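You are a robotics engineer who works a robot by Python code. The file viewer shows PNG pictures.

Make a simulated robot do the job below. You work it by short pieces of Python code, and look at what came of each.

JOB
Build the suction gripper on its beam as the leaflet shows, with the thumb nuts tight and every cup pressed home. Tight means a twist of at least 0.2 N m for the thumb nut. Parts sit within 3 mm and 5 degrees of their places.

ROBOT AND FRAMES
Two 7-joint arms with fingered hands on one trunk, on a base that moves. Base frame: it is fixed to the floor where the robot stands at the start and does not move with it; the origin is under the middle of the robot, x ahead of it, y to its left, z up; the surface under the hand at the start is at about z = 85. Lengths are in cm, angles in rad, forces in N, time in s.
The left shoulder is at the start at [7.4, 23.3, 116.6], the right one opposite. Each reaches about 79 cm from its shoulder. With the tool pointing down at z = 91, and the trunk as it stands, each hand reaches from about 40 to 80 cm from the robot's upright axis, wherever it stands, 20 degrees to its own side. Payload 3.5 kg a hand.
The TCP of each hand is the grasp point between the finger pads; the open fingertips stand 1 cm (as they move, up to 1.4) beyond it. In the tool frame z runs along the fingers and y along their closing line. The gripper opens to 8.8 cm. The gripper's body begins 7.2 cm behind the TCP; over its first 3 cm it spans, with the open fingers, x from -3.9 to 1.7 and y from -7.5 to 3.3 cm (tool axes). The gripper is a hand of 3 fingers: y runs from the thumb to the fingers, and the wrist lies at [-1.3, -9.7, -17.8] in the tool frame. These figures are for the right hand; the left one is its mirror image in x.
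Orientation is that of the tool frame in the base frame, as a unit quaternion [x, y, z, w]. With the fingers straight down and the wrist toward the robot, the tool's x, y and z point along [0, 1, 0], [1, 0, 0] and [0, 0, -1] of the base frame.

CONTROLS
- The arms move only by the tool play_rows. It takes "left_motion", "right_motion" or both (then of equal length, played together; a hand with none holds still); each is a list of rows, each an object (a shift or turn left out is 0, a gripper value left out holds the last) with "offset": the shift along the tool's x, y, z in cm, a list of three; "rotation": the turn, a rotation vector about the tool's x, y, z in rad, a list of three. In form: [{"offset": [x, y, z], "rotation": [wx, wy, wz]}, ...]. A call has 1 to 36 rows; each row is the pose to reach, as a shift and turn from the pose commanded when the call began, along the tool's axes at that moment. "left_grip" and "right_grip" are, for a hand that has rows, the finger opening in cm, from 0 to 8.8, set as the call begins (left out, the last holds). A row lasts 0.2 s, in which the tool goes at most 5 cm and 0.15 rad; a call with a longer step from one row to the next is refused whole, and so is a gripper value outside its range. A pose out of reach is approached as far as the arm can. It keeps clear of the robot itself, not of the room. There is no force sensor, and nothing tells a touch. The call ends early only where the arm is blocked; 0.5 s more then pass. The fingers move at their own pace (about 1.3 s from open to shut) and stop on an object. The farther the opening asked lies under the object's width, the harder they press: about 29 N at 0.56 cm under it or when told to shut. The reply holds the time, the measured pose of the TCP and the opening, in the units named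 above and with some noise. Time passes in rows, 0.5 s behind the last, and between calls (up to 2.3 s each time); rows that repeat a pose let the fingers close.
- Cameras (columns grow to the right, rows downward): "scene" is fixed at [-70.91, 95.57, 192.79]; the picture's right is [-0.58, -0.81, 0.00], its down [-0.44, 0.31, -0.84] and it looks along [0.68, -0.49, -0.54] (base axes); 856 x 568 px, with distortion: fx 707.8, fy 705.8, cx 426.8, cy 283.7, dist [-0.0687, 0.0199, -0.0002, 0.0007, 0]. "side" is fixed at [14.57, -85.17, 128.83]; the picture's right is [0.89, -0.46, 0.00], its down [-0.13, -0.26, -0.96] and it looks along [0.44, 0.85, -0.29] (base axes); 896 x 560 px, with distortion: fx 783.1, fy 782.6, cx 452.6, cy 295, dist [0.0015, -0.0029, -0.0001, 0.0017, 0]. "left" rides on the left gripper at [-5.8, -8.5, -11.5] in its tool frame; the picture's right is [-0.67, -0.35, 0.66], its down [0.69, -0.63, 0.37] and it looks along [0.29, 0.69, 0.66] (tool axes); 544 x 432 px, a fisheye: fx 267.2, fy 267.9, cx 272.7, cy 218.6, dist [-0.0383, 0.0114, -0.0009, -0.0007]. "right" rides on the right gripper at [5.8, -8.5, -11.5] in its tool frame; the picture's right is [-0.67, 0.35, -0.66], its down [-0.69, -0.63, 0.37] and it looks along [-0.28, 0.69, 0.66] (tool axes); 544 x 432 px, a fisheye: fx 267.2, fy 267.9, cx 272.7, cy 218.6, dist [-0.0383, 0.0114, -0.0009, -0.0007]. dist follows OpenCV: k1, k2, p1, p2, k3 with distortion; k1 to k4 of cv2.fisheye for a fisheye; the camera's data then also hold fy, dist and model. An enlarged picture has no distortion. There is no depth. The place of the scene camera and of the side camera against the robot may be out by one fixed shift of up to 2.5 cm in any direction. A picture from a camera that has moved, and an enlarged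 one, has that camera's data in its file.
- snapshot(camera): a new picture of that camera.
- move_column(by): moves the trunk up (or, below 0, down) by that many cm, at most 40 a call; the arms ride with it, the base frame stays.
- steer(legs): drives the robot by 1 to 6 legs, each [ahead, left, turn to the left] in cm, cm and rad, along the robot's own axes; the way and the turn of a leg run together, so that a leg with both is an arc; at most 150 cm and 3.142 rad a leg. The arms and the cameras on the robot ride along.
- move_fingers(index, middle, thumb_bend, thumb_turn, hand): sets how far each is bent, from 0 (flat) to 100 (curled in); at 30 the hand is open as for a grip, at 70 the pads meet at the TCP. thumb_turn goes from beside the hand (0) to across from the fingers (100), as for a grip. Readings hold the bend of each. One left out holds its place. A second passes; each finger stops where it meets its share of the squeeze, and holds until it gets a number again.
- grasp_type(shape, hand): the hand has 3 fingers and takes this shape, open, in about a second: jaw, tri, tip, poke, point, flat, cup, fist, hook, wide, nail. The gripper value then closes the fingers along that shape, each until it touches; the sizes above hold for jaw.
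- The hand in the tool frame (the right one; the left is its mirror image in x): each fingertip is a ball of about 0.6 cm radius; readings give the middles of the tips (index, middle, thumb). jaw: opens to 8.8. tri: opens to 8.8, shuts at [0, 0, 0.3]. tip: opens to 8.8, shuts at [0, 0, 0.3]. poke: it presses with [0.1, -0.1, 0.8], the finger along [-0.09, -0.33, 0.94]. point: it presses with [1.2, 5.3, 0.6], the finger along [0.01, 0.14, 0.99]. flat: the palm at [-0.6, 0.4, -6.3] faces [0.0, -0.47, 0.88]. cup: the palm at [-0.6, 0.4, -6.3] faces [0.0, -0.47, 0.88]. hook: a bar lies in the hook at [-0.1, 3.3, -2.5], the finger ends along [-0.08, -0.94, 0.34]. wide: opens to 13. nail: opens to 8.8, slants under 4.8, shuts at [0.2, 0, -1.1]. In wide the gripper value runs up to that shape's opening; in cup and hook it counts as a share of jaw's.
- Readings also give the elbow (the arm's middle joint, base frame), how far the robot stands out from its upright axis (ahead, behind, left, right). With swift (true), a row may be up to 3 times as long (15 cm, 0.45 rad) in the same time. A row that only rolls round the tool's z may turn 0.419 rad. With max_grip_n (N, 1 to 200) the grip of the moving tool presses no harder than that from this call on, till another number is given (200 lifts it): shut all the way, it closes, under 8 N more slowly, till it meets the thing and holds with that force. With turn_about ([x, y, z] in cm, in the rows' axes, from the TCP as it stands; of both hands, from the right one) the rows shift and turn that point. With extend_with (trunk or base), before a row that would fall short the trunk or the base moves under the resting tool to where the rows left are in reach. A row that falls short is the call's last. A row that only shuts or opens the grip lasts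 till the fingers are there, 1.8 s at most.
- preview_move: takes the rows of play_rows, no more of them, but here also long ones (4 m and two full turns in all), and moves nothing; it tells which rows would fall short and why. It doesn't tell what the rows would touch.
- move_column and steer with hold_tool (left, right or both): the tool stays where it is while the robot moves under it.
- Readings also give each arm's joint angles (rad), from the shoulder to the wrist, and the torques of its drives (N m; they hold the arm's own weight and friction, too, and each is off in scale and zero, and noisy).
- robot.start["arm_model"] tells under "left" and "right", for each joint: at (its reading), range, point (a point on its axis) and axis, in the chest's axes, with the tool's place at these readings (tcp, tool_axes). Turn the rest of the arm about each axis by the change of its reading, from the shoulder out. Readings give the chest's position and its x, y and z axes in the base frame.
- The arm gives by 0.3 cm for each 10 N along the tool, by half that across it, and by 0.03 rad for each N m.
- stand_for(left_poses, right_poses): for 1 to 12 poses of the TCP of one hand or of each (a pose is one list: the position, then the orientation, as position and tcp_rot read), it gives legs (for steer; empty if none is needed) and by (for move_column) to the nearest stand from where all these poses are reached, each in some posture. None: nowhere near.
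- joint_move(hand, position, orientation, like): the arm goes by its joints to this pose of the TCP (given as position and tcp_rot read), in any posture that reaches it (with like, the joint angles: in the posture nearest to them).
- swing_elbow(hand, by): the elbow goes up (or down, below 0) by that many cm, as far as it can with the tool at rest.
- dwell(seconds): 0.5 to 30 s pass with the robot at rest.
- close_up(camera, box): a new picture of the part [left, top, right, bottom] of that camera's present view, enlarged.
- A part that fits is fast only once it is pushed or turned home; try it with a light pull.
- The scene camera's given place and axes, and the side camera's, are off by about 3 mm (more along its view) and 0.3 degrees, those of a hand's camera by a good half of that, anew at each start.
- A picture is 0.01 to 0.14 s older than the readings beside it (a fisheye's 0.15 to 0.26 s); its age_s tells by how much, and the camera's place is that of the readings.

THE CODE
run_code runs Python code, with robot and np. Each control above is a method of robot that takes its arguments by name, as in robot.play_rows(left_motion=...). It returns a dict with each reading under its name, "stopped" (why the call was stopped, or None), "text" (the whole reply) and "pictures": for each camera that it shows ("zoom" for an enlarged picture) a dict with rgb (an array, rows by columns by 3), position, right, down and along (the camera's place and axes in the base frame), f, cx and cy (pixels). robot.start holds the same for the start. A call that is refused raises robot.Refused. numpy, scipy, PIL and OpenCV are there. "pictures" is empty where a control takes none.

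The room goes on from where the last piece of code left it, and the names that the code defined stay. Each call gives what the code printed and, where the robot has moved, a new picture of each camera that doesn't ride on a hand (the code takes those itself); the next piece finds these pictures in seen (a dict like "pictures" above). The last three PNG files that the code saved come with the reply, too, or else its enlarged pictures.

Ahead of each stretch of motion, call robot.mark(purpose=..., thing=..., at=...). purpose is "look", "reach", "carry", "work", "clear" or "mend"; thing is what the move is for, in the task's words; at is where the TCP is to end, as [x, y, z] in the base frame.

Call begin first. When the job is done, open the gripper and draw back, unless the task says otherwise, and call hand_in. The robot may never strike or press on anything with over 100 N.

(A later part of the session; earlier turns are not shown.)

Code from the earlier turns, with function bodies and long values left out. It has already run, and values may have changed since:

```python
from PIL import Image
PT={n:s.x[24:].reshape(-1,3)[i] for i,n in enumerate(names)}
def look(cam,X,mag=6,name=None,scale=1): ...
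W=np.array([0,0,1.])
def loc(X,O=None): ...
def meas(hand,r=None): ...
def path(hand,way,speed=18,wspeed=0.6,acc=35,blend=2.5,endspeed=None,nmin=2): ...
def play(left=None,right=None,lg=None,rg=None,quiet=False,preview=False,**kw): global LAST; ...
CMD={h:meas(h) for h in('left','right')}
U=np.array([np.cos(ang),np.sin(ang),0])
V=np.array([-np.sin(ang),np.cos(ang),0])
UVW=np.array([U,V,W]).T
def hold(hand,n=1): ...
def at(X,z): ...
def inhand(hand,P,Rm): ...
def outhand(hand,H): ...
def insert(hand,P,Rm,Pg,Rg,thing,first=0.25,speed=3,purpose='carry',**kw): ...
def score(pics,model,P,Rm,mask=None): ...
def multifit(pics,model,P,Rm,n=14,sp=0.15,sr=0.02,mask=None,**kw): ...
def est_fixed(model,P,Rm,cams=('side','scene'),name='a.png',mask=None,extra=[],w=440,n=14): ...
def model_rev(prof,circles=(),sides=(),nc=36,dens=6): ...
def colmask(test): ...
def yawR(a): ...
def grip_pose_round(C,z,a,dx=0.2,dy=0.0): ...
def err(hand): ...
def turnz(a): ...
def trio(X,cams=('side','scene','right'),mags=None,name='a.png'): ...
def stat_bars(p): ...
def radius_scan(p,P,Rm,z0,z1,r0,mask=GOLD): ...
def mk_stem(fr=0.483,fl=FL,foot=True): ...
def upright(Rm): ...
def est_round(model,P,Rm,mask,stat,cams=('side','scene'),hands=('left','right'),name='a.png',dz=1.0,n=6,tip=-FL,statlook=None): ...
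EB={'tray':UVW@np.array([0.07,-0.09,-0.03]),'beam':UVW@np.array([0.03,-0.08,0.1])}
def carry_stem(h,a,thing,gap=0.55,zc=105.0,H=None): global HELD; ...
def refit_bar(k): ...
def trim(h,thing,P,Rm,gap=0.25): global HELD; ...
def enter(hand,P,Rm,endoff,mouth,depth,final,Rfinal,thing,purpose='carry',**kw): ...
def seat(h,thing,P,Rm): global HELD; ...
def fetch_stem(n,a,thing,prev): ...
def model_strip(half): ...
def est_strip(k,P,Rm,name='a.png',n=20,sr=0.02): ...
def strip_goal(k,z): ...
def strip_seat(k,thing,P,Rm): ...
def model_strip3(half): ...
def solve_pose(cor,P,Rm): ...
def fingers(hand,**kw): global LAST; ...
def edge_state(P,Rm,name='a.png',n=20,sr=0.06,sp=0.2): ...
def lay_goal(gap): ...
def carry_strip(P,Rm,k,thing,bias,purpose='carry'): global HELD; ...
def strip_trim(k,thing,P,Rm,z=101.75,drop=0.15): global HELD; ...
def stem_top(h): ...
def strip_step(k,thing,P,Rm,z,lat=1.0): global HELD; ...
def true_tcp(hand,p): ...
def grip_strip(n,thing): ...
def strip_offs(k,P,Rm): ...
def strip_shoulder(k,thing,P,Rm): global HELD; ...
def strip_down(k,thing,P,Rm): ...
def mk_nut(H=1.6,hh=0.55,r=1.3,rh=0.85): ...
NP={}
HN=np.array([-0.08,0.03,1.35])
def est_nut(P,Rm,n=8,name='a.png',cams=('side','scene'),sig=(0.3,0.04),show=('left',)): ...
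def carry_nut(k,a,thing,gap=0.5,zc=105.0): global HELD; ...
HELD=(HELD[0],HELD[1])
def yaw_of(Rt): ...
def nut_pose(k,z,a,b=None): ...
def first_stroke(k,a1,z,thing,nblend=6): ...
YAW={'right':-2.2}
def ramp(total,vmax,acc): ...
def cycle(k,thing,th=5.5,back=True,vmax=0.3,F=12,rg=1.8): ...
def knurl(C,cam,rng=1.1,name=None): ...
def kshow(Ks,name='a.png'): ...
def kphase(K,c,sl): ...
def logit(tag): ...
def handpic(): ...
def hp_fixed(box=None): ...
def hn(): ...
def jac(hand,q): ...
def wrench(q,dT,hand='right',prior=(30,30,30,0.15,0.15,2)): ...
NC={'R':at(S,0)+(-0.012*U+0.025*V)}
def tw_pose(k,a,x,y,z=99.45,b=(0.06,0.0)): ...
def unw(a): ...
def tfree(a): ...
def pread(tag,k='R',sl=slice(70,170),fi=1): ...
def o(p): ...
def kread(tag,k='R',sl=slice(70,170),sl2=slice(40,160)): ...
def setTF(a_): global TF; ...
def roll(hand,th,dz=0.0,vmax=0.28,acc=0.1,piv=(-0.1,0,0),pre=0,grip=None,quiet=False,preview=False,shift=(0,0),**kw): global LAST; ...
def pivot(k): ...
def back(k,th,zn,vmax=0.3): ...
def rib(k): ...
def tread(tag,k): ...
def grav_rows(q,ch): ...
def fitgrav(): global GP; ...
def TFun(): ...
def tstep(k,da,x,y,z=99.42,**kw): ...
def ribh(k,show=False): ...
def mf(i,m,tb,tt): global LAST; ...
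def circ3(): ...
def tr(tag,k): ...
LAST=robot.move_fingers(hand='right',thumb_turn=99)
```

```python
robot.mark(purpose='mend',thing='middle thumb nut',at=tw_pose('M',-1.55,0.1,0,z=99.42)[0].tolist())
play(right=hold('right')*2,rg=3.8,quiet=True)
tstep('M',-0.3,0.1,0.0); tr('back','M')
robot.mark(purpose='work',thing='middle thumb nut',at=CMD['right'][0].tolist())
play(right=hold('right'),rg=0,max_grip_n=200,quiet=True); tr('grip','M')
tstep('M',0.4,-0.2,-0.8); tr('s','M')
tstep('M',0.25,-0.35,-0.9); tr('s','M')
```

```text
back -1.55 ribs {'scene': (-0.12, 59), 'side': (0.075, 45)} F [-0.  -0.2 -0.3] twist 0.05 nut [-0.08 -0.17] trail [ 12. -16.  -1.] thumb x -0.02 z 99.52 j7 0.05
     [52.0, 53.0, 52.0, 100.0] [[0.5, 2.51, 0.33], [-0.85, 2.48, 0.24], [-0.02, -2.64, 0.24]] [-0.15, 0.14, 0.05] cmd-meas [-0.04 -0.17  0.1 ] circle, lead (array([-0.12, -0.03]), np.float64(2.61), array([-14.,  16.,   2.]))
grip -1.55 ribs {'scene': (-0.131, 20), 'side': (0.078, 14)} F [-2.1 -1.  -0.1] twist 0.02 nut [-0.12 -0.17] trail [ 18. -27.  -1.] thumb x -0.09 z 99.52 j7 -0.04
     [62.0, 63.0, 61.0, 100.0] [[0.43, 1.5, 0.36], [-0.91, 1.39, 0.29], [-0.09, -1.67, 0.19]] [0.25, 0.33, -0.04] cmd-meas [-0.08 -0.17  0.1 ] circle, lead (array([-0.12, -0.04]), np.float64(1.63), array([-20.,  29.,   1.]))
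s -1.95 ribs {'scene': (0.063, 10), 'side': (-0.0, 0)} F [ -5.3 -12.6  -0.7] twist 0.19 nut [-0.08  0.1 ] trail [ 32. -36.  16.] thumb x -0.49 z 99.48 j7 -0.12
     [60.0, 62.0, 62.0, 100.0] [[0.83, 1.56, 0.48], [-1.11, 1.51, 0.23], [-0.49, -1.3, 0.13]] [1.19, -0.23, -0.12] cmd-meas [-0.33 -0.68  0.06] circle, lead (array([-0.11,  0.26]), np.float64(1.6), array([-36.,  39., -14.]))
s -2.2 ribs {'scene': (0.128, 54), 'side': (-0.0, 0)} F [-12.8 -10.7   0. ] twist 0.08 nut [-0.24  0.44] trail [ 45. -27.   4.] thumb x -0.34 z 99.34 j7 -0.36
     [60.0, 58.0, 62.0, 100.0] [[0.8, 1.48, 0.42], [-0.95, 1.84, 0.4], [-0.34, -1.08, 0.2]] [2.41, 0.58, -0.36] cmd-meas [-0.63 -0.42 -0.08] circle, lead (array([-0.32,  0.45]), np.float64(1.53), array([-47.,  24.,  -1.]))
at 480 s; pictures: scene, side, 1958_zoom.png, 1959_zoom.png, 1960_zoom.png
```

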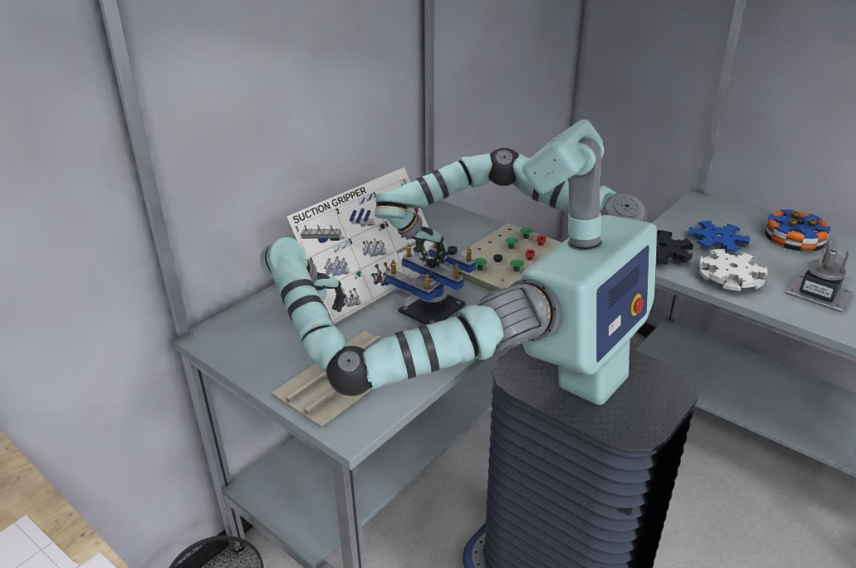

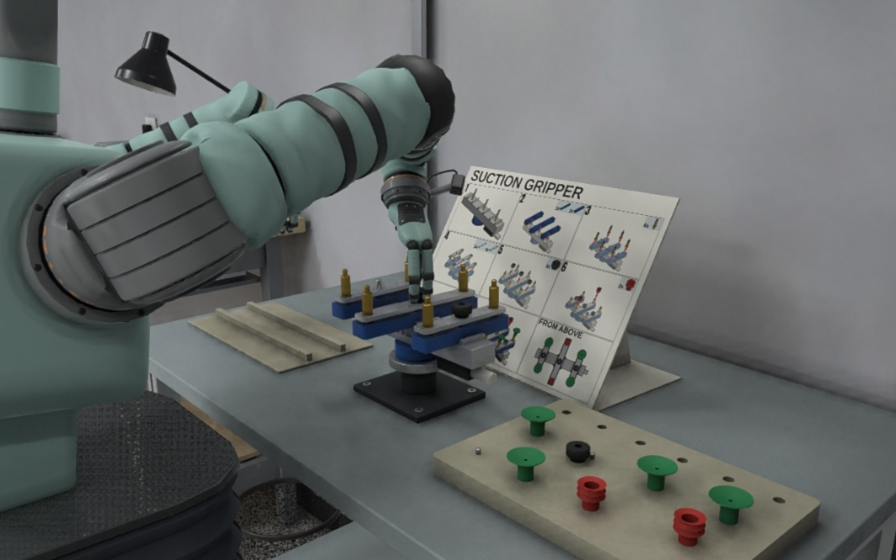

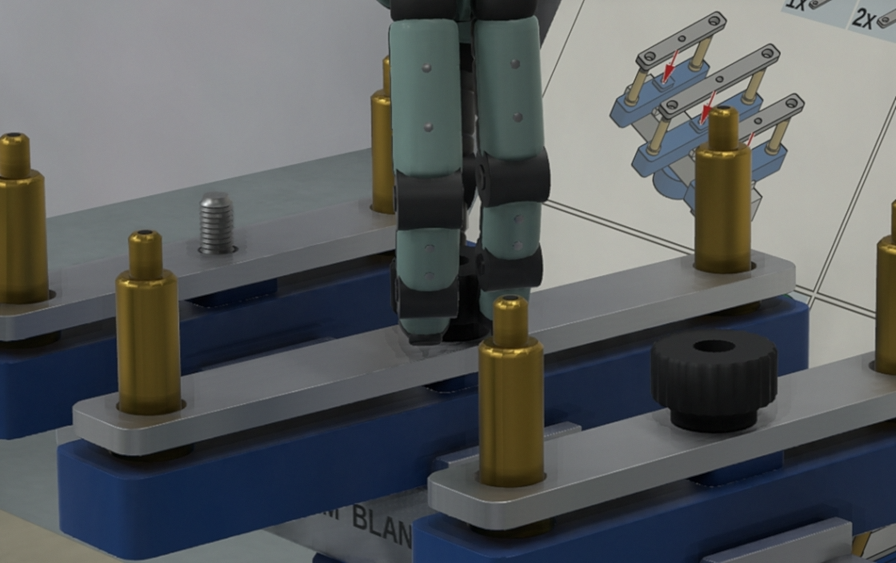

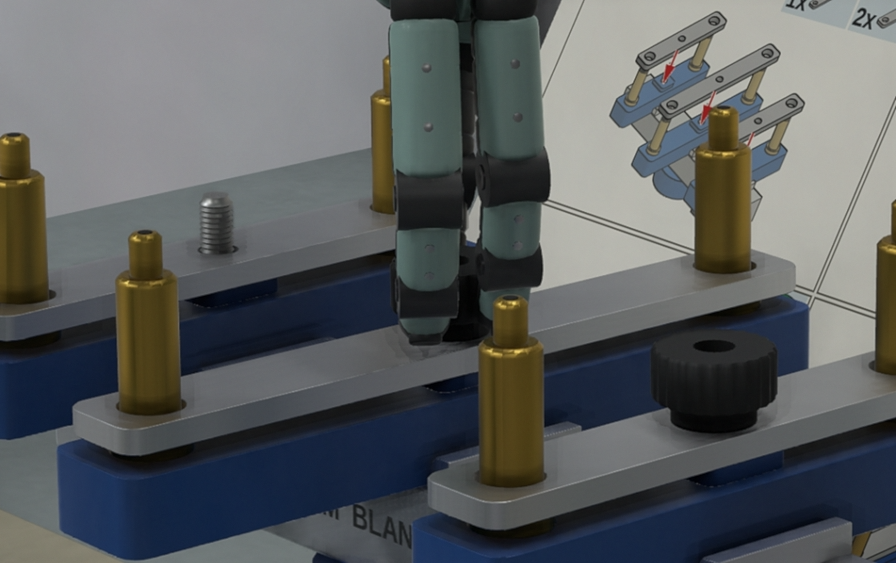

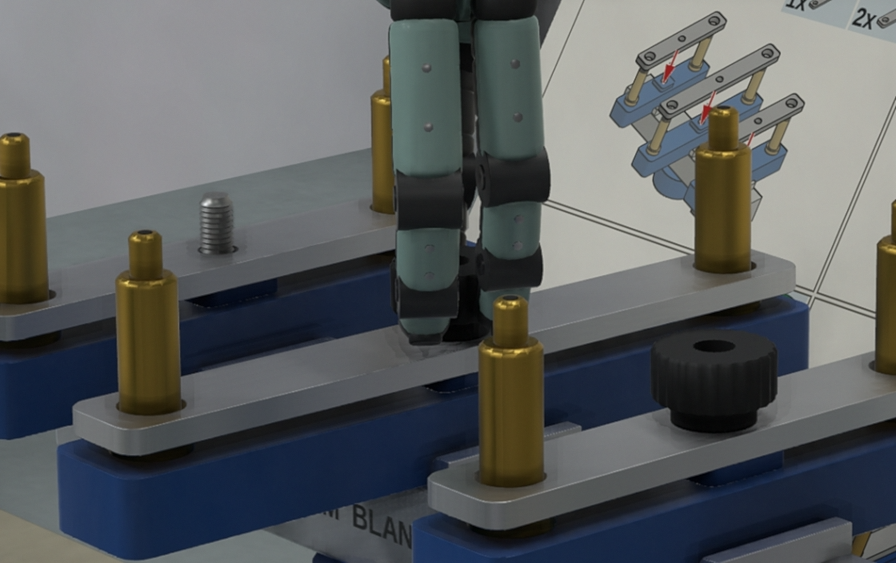

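```python
for i in range(3):
    LAST=robot.dwell(seconds=0.5); tr('hold','M'); print(LAST['clock'],LAST['right_joint torques'])
Image.fromarray(np.hstack([look('right',at(NC['M'],99.3),3.5)['rgb'],look('left',at(NC['M'],99.3),6)['rgb']])).save('a.png')
Image.fromarray(look('scene',at(NC['M'],99.3),6)['rgb']).save('b.png')
```

```text
hold -2.2 ribs {'scene': (-0.13, 48), 'side': (-0.0, 0)} F [-13.3 -10.7   0.1] twist 0.07 nut [-0.23  0.43] trail [ 44. -27.   4.] thumb x -0.34 z 99.35 j7 -0.36
     [60.0, 58.0, 62.0, 100.0] [[0.8, 1.48, 0.42], [-0.95, 1.84, 0.4], [-0.34, -1.08, 0.2]] [2.44, 0.65, -0.36] cmd-meas [-0.63 -0.43 -0.07] circle, lead (array([-0.32,  0.45]), np.float64(1.53), array([-47.,  24.,  -1.]))
480.7 [15.8, -0.19, 8.96, -2.19, 2.44, 0.65, -0.36]
hold -2.2 ribs {'scene': (0.131, 46), 'side': (-0.0, 0)} F [-12.8  -9.9  -0.2] twist 0.09 nut [-0.21  0.43] trail [ 44. -28.   5.] thumb x -0.34 z 99.35 j7 -0.34
     [60.0, 58.0, 62.0, 100.0] [[0.8, 1.48, 0.42], [-0.95, 1.84, 0.4], [-0.34, -1.08, 0.2]] [2.4, 0.69, -0.34] cmd-meas [-0.61 -0.43 -0.07] circle, lead (array([-0.32,  0.45]), np.float64(1.53), array([-47.,  24.,  -1.]))
481.2 [15.92, 0.05, 8.45, -2.4, 2.4, 0.69, -0.34]
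hold -2.2 ribs {'scene': (-0.13, 44), 'side': (-0.0, 0)} F [-12.7 -10.1  -0.1] twist 0.1 nut [-0.21  0.43] trail [ 44. -28.   5.] thumb x -0.34 z 99.35 j7 -0.34
     [60.0, 58.0, 62.0, 100.0] [[0.8, 1.48, 0.42], [-0.95, 1.84, 0.4], [-0.34, -1.08, 0.2]] [2.38, 0.69, -0.34] cmd-meas [-0.61 -0.43 -0.07] circle, lead (array([-0.32,  0.45]), np.float64(1.53), array([-47.,  24.,  -1.]))
481.7 [15.78, 0.06, 8.58, -2.52, 2.38, 0.69, -0.34]
at 482 s; pictures: scene, side, a.png, b.png
```

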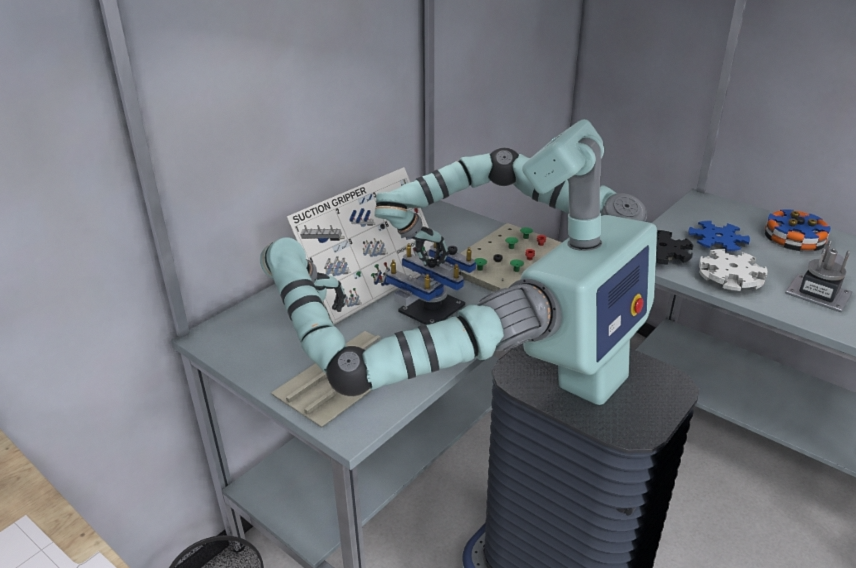

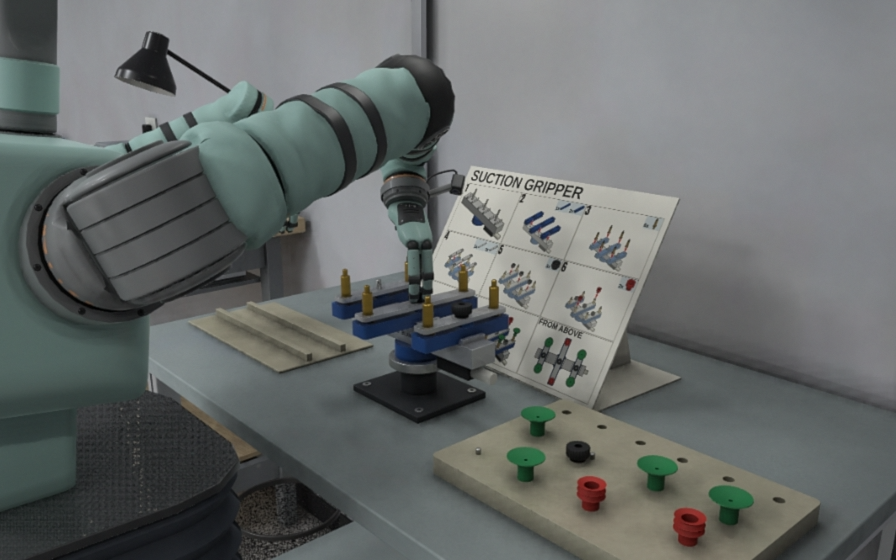

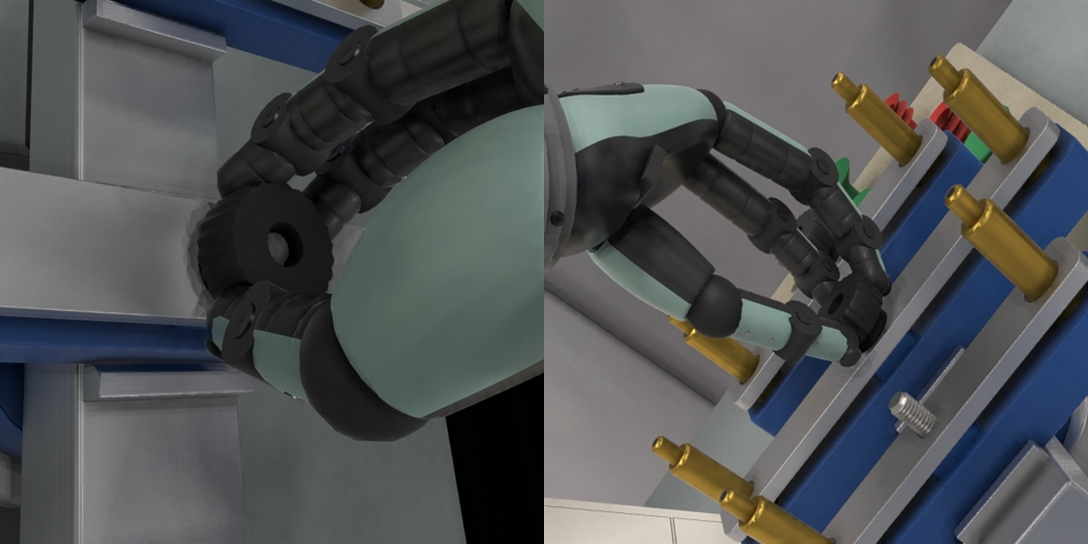

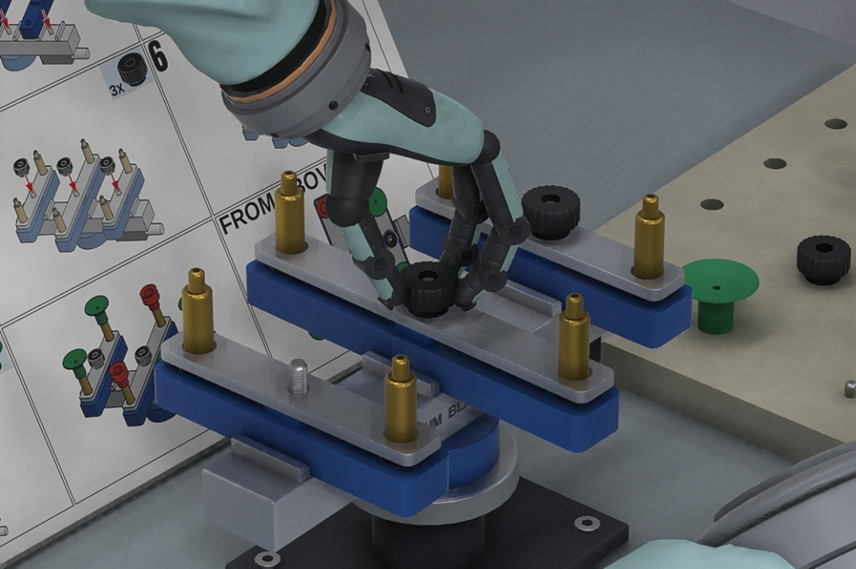

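```python
G,Rg=grip_pose_round(NP['N2'],88.45,-0.55,dx=0.1,dy=-0.03); G=G-EB['tray']
print(loc(G),EB,HN,NC)
c=tw_pose('M',-2.2,0.1,0,z=99.45)
robot.mark(purpose='clear',thing='middle thumb nut',at=at(c[0],105).tolist())
play(right=[((c[0]+CMD['right'][0])/2,c[1]),c,c],rg=3.4,quiet=True); tr('free M','M')
pp=path('right',[(at(c[0],105),c[1],2.5),(at(G,105),None,7),(G+[0,0,5],Rg,3),(G,Rg)],speed=16,acc=30,endspeed=12)
r=play(right=pp,preview=True); assert 'every row' in r['text']
robot.mark(purpose='reach',thing='thumb nut',at=G.tolist())
play(right=pp)
Image.fromarray(np.hstack([look('right',NP['N2']+W,3)['rgb'],look('side',NP['N2']+W,6)['rgb'][8:552]])).save('a.png')
```

```text
[ -1.348 -28.363  88.415] {'tray': array([ 0.077, -0.04 ,  0.035]), 'beam': array([ 0.073, -0.052,  0.147])} [-0.08  0.03  1.35] {'R': array([58.669, -2.814,  0.   ]), 'M': array([56.48 ,  5.392,  0.   ])}
free M -2.2 ribs {'scene': (-0.12, 79), 'side': (-0.0, 0)} F [ 0.1  1.4 -0.1] twist -0.09 nut [-0.03  0.01] trail [ 20. -19.   8.] thumb x -0.29 z 99.62 j7 -0.05
     [54.0, 52.0, 56.0, 100.0] [[0.83, 2.34, 0.44], [-0.9, 2.53, 0.37], [-0.29, -1.97, 0.2]] [-0.05, 0.18, -0.05] cmd-meas [0.02 0.04 0.17] circle, lead (array([-0.27,  0.32]), np.float64(2.29), array([-29.,  16.,  -1.]))
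21 rows: every row is in reach
right fingertips at the last pose, as now bent (base frame): [[65.1, -22.3, 88.2], [64.8, -24.0, 88.2], [60.6, -22.1, 88.4]]
right loc [ -1.173 -28.518  88.56 ] meas-cmd [ 0.175 -0.155  0.145] rot [-0.008  0.003  0.002] open 3.4 tips [[0.43, 2.29, 0.45], [-0.95, 2.32, 0.22], [-0.05, -2.36, 0.38]] q [1.82, 1.396, -2.11, 2.183, -2.745, 1.297, -1.466]
at 488 s; pictures: scene, side, a.png
```

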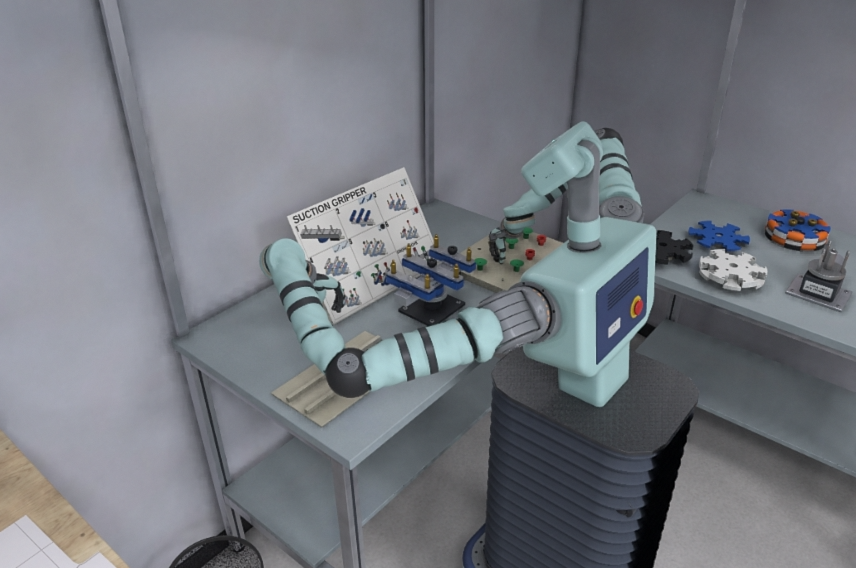

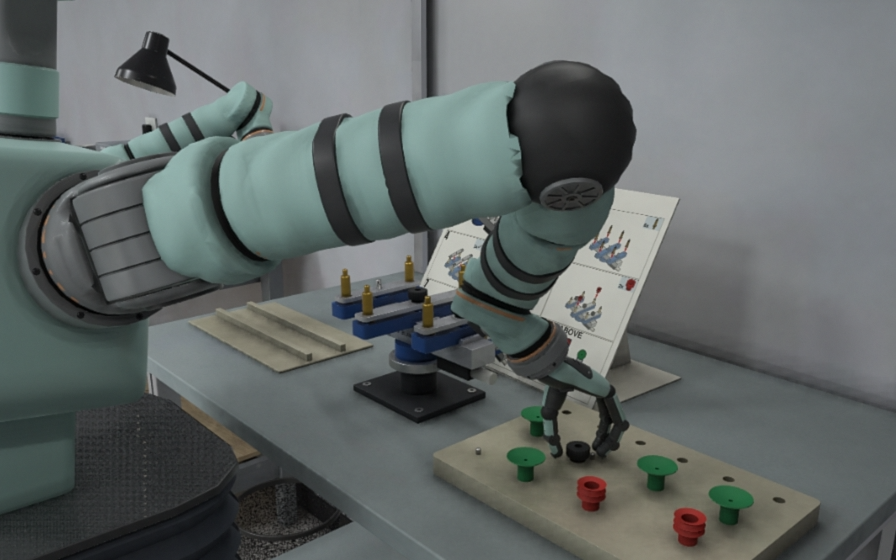

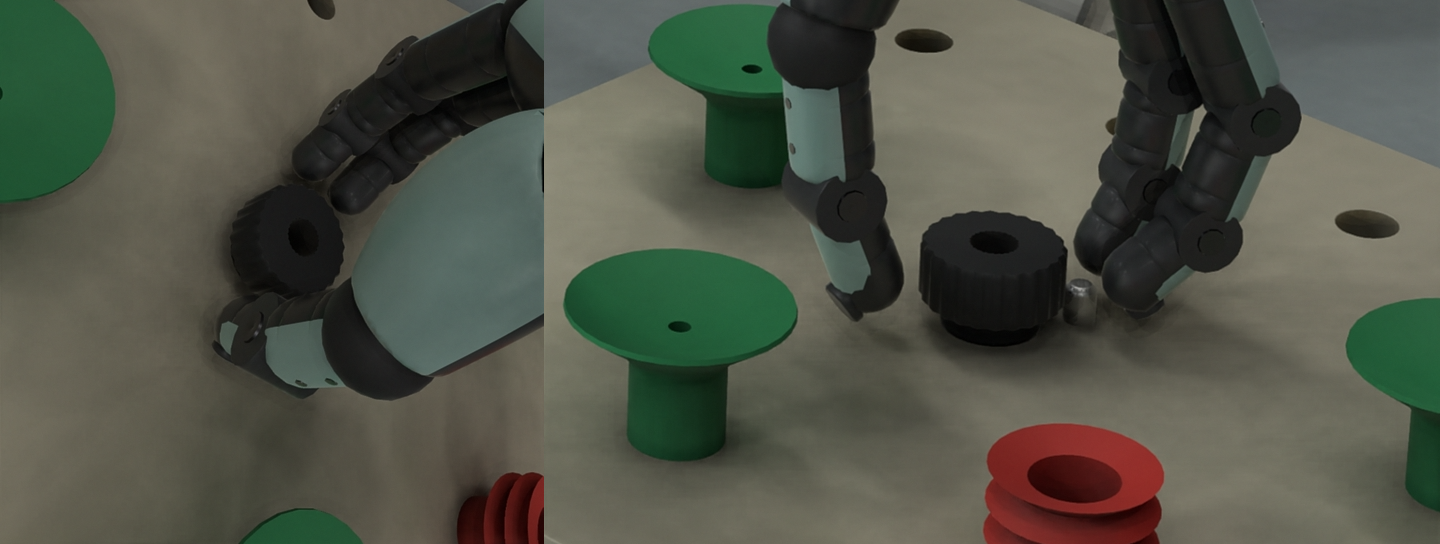

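```python
robot.mark(purpose='reach',thing='thumb nut',at=CMD['right'][0].tolist())
play(right=hold('right'),rg=1.8,max_grip_n=12)
NC['L']=at(PT['SL'],0)-0.02*U+0.02*V
assert 2.0<LAST['right_opening']<2.9
P,Rm=carry_nut('L',0.75,'thumb nut',gap=0.55)
print(YAW)
```

```text
right loc [ -1.187 -28.494  88.57 ] meas-cmd [ 0.161 -0.131  0.155] rot [-0.008  0.003  0.002] open 2.09 tips [[0.45, 1.45, 0.35], [-0.97, 1.66, 0.25], [0.01, -1.65, 0.33]] q [1.82, 1.396, -2.11, 2.183, -2.744, 1.297, -1.466]
22 rows: every row is in reach
right fingertips at the last pose, as now bent (base frame): [[54.5, 15.2, 100.9], [55.9, 14.5, 100.9], [53.3, 12.3, 101.0]]
right loc [ -0.203   8.442 101.32 ] meas-cmd [-0.068 -0.162  0.132] rot [-0.003  0.002  0.005] open 2.09 tips [[0.57, 1.51, 0.25], [-1.0, 1.56, 0.19], [0.01, -1.65, 0.33]] q [2.068, 0.749, -1.731, 1.871, -2.009, 0.857, -2.368]
  fit inliers [('side', 55, 115), ('scene', 93, 109)] sd [0.022 0.025 0.009 0.012 0.013 0.04 ]
 nut [-0.091  8.41  99.818] tilt [0.033 0.015]
 nut - stud [-0.09  -0.086  0.382]
[-0.098  0.066  1.502]
{'right': -1.6999999999999997}
at 495 s; pictures: scene, side, a.png
```

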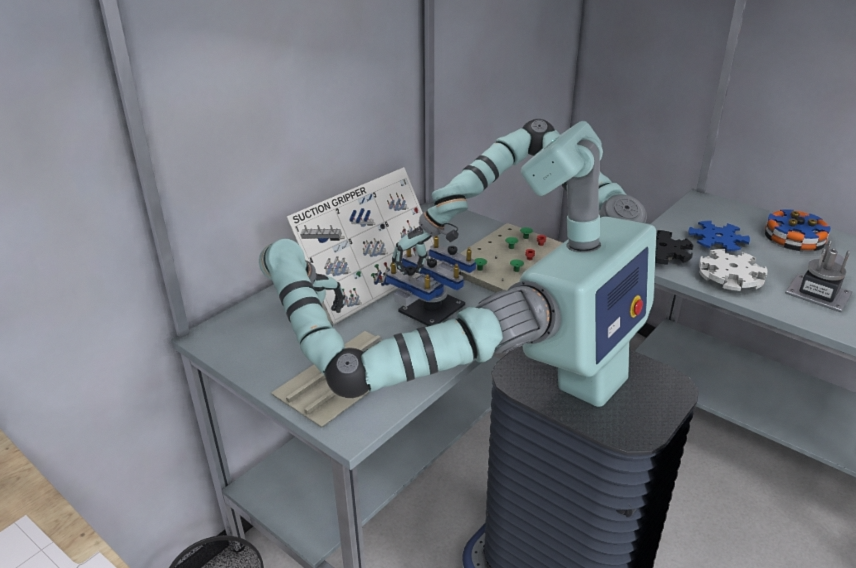

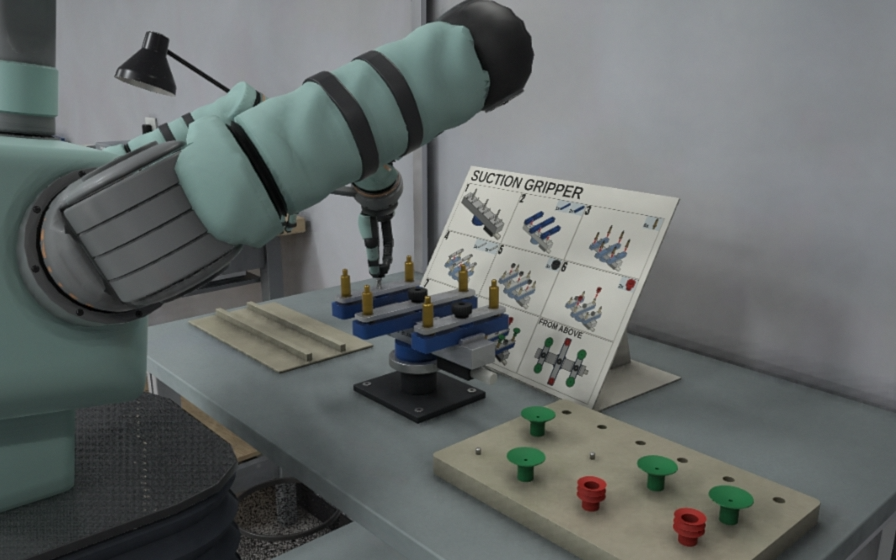

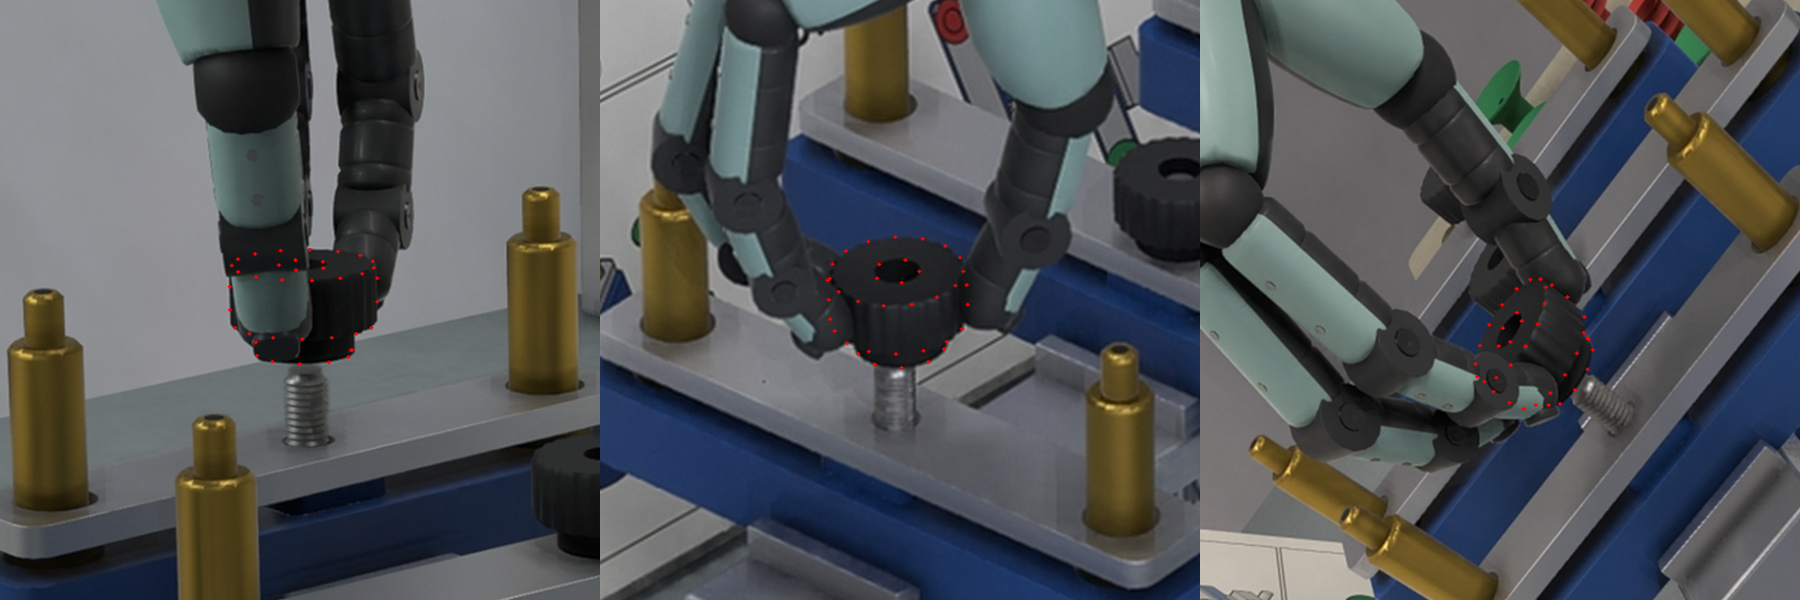

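```python
S=PT['SL']; YAW['right']=0.75
insert('right',P,Rm,at(S,99.2),Rm,'thumb nut',first=0.2,speed=2)
P,Rm=est_nut(*outhand('right',HELD)); print(' nut - stud',(P-S)@UVW, 'in hand',inhand('right',P,Rm)[0],HELD[0])
```

```text
right loc [ -0.158   8.688 100.58 ] meas-cmd [-0.114 -0.002  0.009] rot [-0.003  0.002  0.005] open 2.09 tips [[0.57, 1.51, 0.25], [-1.0, 1.56, 0.19], [0.01, -1.65, 0.33]] q [2.058, 0.738, -1.735, 1.862, -2.025, 0.85, -2.358]
  fit inliers [('side', 58, 115), ('scene', 91, 109)] sd [0.021 0.024 0.009 0.011 0.013 0.04 ]
 nut [ 0.021  8.566 99.187] tilt [0.039 0.011]
 nut - stud [ 0.022  0.069 -0.248] in hand [-0.21   0.052  1.393] [-0.098  0.066  1.502]
at 496 s; pictures: scene, side, a.png
```

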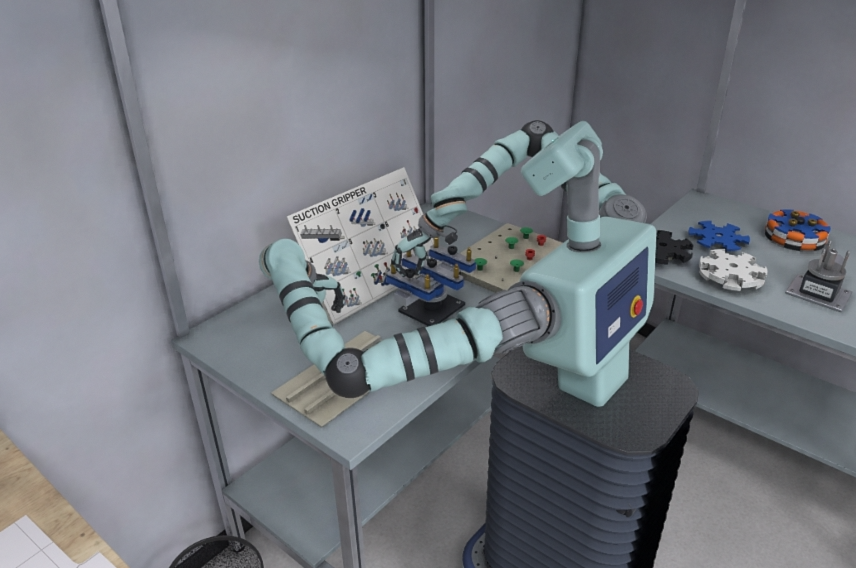

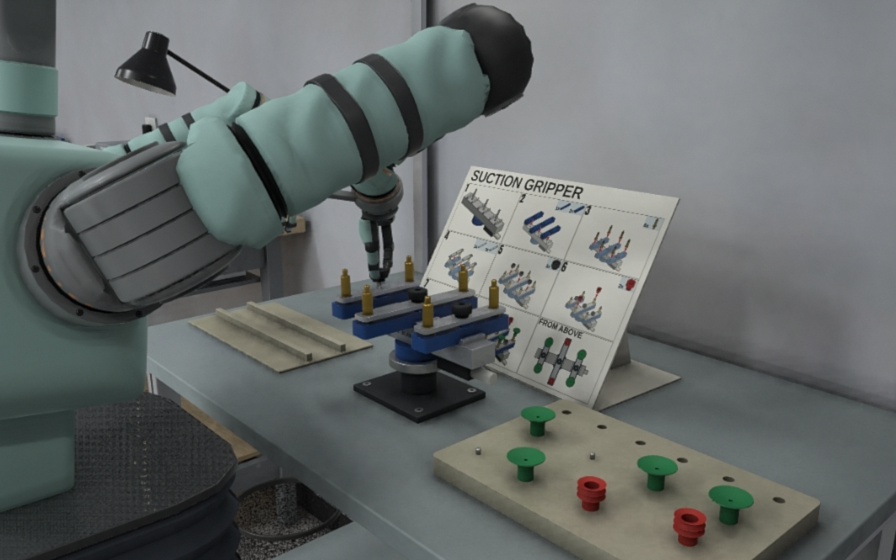

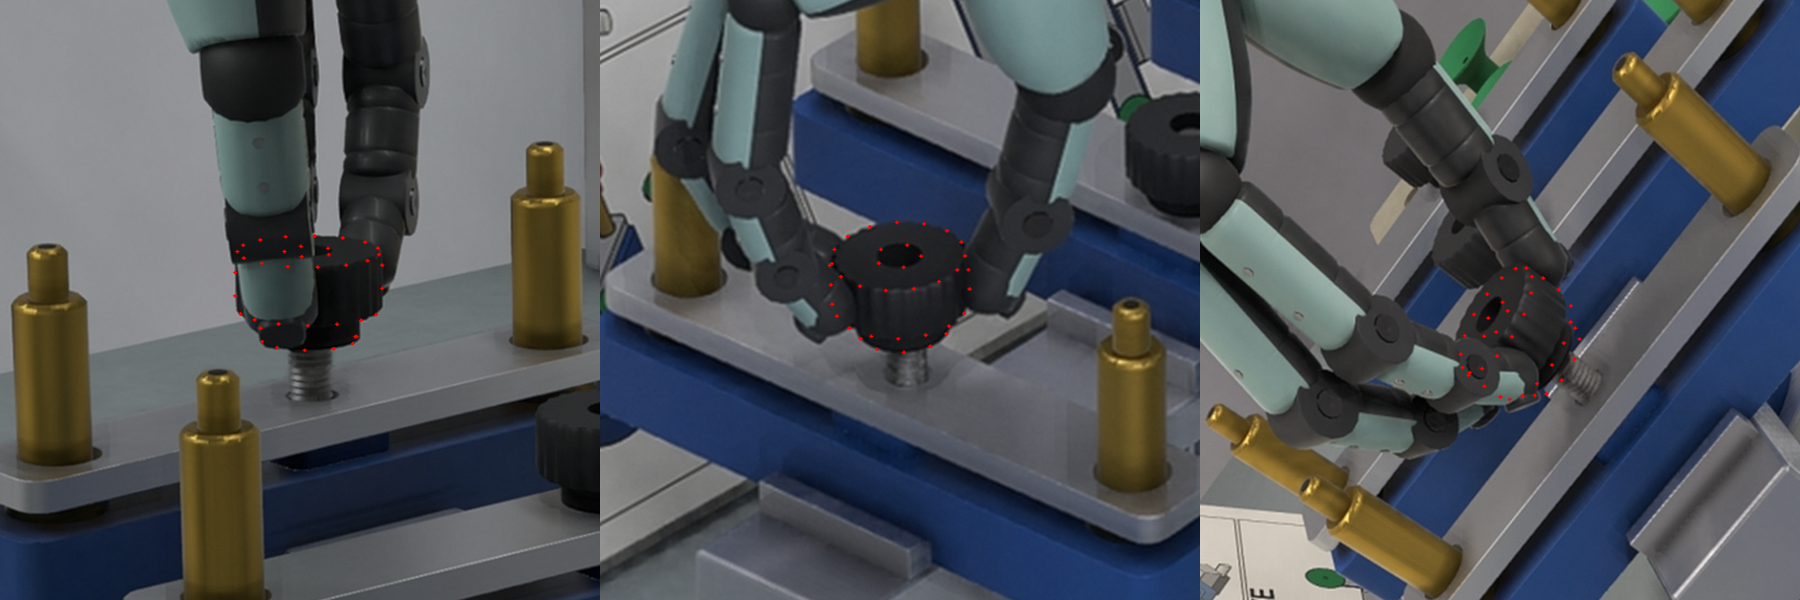

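```python
c,Rc=CMD['right']; Pg=c-0.92*W-0.03*V
robot.mark(purpose='carry',thing='thumb nut',at=Pg.tolist())
play(right=path('right',[(Pg,Rc)],speed=2,acc=4))
P,Rm=est_nut(at(S,98.64),UVW,n=4); print(' nut - stud',(P-S)@UVW)
r=roll('right',2.6,dz=0.05,piv=pivot('L'),preview=True)
if P[2]<98.72 and 'every row' in r['text']:
    robot.mark(purpose='work',thing='left thumb nut',at=Pg.tolist())
    roll('right',2.6,dz=0.05,piv=pivot('L'))
    P,Rm=est_nut(at(S,98.6),UVW,n=4); print(LAST['right_elbow'])
```

```text
right loc [  0.1    8.61 100.04] meas-cmd [ 0.145 -0.051  0.389] rot [-0.003 -0.001  0.007] open 2.08 tips [[0.65, 1.39, 0.37], [-0.89, 1.43, 0.14], [0.12, -1.65, 0.16]] q [2.042, 0.731, -1.742, 1.861, -2.047, 0.841, -2.342]
  fit inliers [('side', 62, 115), ('scene', 78, 109)] sd [0.018 0.024 0.01  0.011 0.012 0.04 ]
 nut [ 0.016  8.493 98.641] tilt [0.005 0.005]
 nut - stud [ 0.017 -0.004 -0.795]
12 every row is in reach
right fingertips at the last pose, as now bent (base frame): [[54.8, 12.3, 99.3], [53.3, 12.3, 99.4], [54.4, 15.4, 99.4]]
right loc [ 0.191  8.482 99.83 ] meas-cmd [0.195 0.158 0.229] rot [-0.    -0.     0.007] open 2.05 tips [[0.52, 1.34, 0.28], [-0.89, 1.51, 0.21], [-0.08, -1.73, 0.15]] q [2.128, 0.052, -1.894, 0.857, -1.948, 2.452, -1.208]
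   torques [10.89, 6.05, 2.55, -2.83, 0.3, 0.24, -0.05]
  fit inliers [('side', 53, 115), ('scene', 79, 109)] sd [0.019 0.027 0.012 0.014 0.012 0.04 ]
 nut [-0.02   8.512 98.58 ] tilt [ 0.025 -0.013]
[43.61, -3.61, 123.81]
at 500 s; pictures: scene, side, a.png
```

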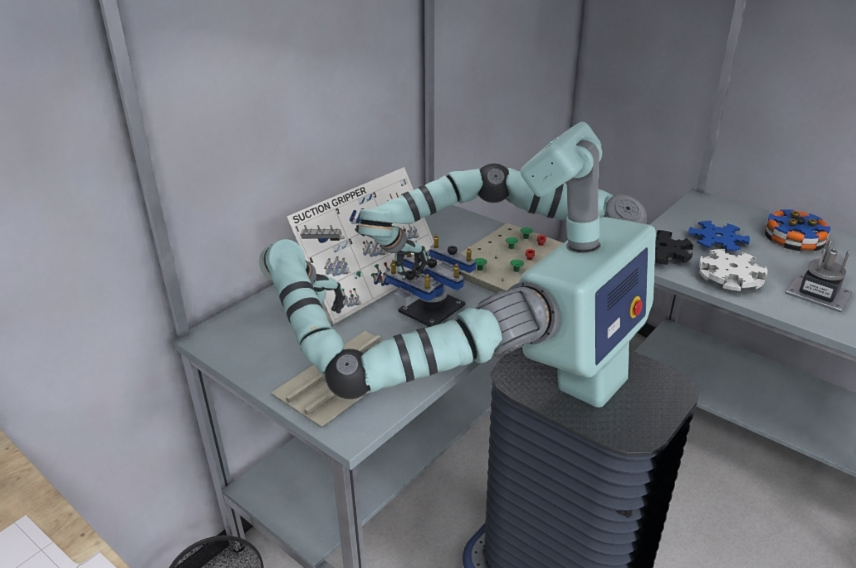

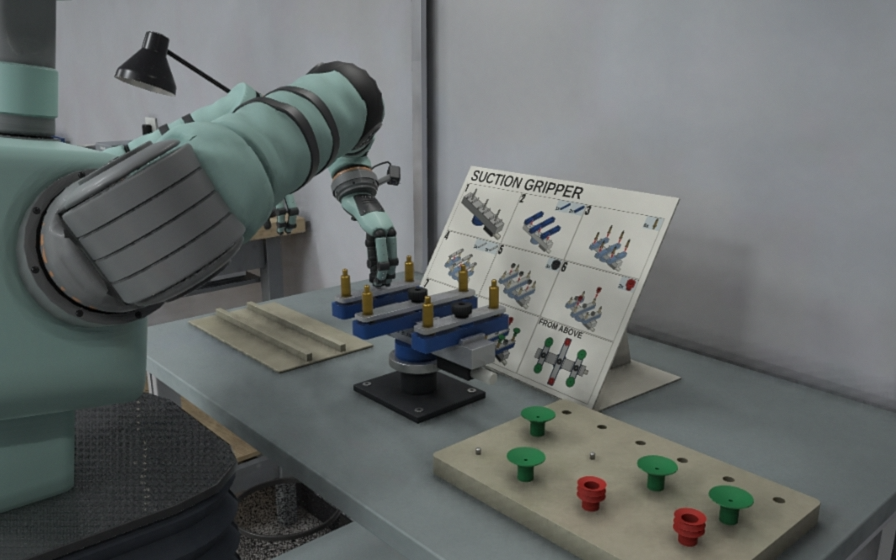

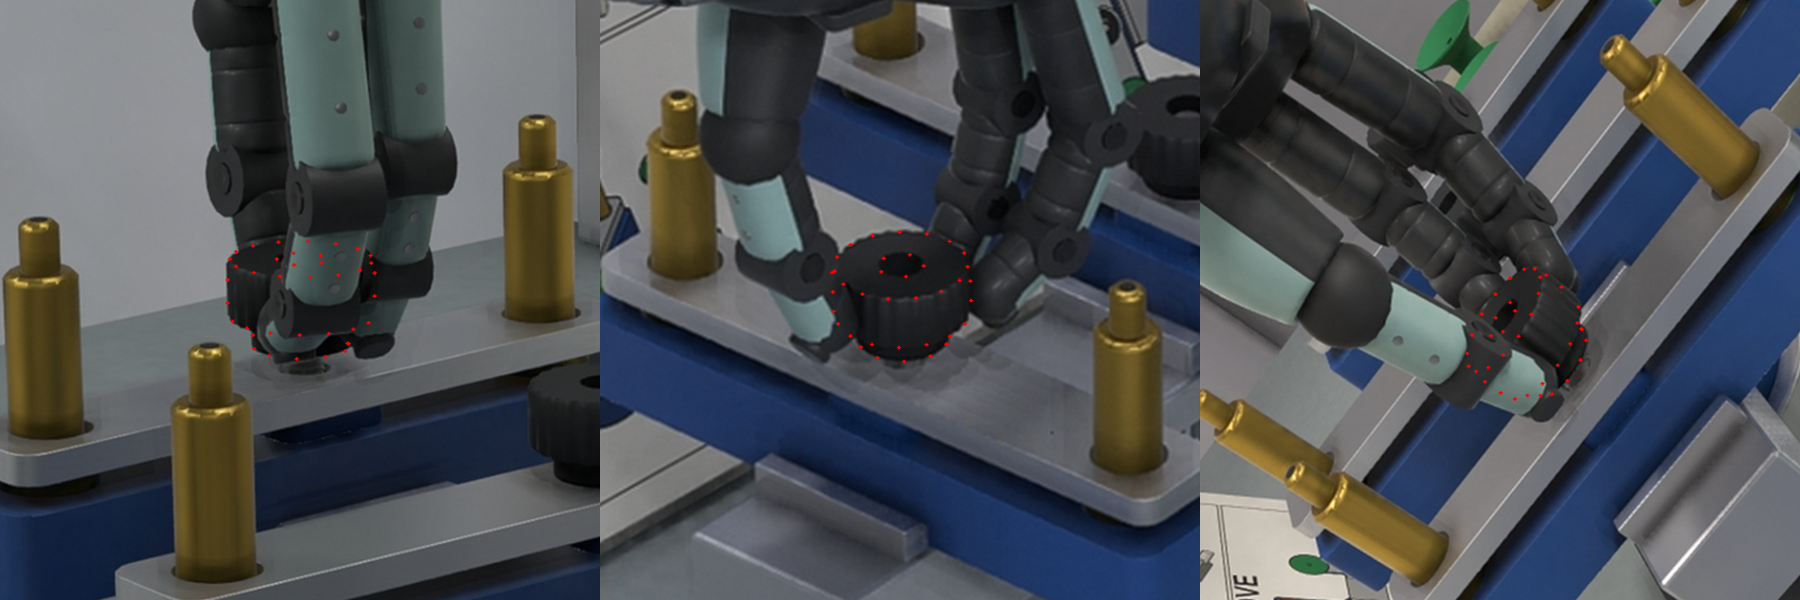

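```python
robot.mark(purpose='work',thing='left thumb nut',at=at(S,99.4).tolist())
zn=98.58; th=2.6; ZL=[]
for i in range(7):
    logit('run L')
    zn=back('L',th,zn); ZL.append(zn)
    th=2.62 if i==0 else th
    if zn<98.24: break
    r=roll('right',2.6,dz=0.05,piv=pivot('L'),pre=1,grip=1.8,max_grip_n=12,quiet=True); th=2.6
    assert not r['stopped']; zn-=0.05
print(ZL,YAW)
```

```text
fit inliers [('side', 53, 115), ('scene', 97, 109)] sd [0.023 0.023 0.01  0.012 0.014 0.04 ]
 nut [-0.035  8.529 98.6  ] tilt [ 0.012 -0.009]
503.9 [50.2, -22.73, 126.78] nut z 98.6 TCP [-0.274  8.564 99.87 ]
  fit inliers [('side', 46, 115), ('scene', 98, 109)] sd [0.021 0.022 0.01  0.012 0.013 0.04 ]
 nut [-0.051  8.538 98.556] tilt [ 0.023 -0.015]
511.5 [50.81, -22.77, 125.88] nut z 98.556 TCP [-0.105  8.499 99.65 ]
  fit inliers [('side', 46, 115), ('scene', 96, 109)] sd [0.026 0.025 0.011 0.013 0.015 0.04 ]
 nut [-0.027  8.525 98.496] tilt [ 0.019 -0.012]
519.2 [50.91, -23.08, 125.5] nut z 98.496 TCP [-0.137  8.611 99.76 ]
  fit inliers [('side', 51, 115), ('scene', 96, 109)] sd [0.018 0.021 0.009 0.011 0.013 0.04 ]
 nut [-0.002  8.493 98.438] tilt [0.013 0.003]
526.6 [50.92, -22.98, 125.91] nut z 98.438 TCP [-0.193  8.48  99.78 ]
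  fit inliers [('side', 45, 115), ('scene', 95, 109)] sd [0.021 0.024 0.01  0.013 0.014 0.04 ]
 nut [-0.017  8.521 98.389] tilt [ 0.014 -0.011]
534.2 [50.64, -22.86, 126.02] nut z 98.389 TCP [-0.012  8.577 99.61 ]
  fit inliers [('side', 53, 115), ('scene', 97, 109)] sd [0.024 0.023 0.01  0.012 0.014 0.04 ]
 nut [-0.017  8.524 98.337] tilt [ 0.016 -0.013]
541.7 [51.01, -23.23, 125.04] nut z 98.337 TCP [-0.085  8.576 99.61 ]
  fit inliers [('side', 44, 115), ('scene', 99, 109)] sd [0.026 0.024 0.01  0.013 0.014 0.04 ]
 nut [-0.02   8.527 98.284] tilt [ 0.016 -0.017]
549.7 [51.13, -23.26, 125.02] nut z 98.284 TCP [-0.16   8.368 99.63 ]
[np.float64(98.5997068696054), np.float64(98.55608096678667), np.float64(98.49617586244432), np.float64(98.43788041527682), np.float64(98.38899892759044), np.float64(98.3367401962076), np.float64(98.28354637976699)] {'right': -1.85}
at 553 s; pictures: scene, side, a.png
```

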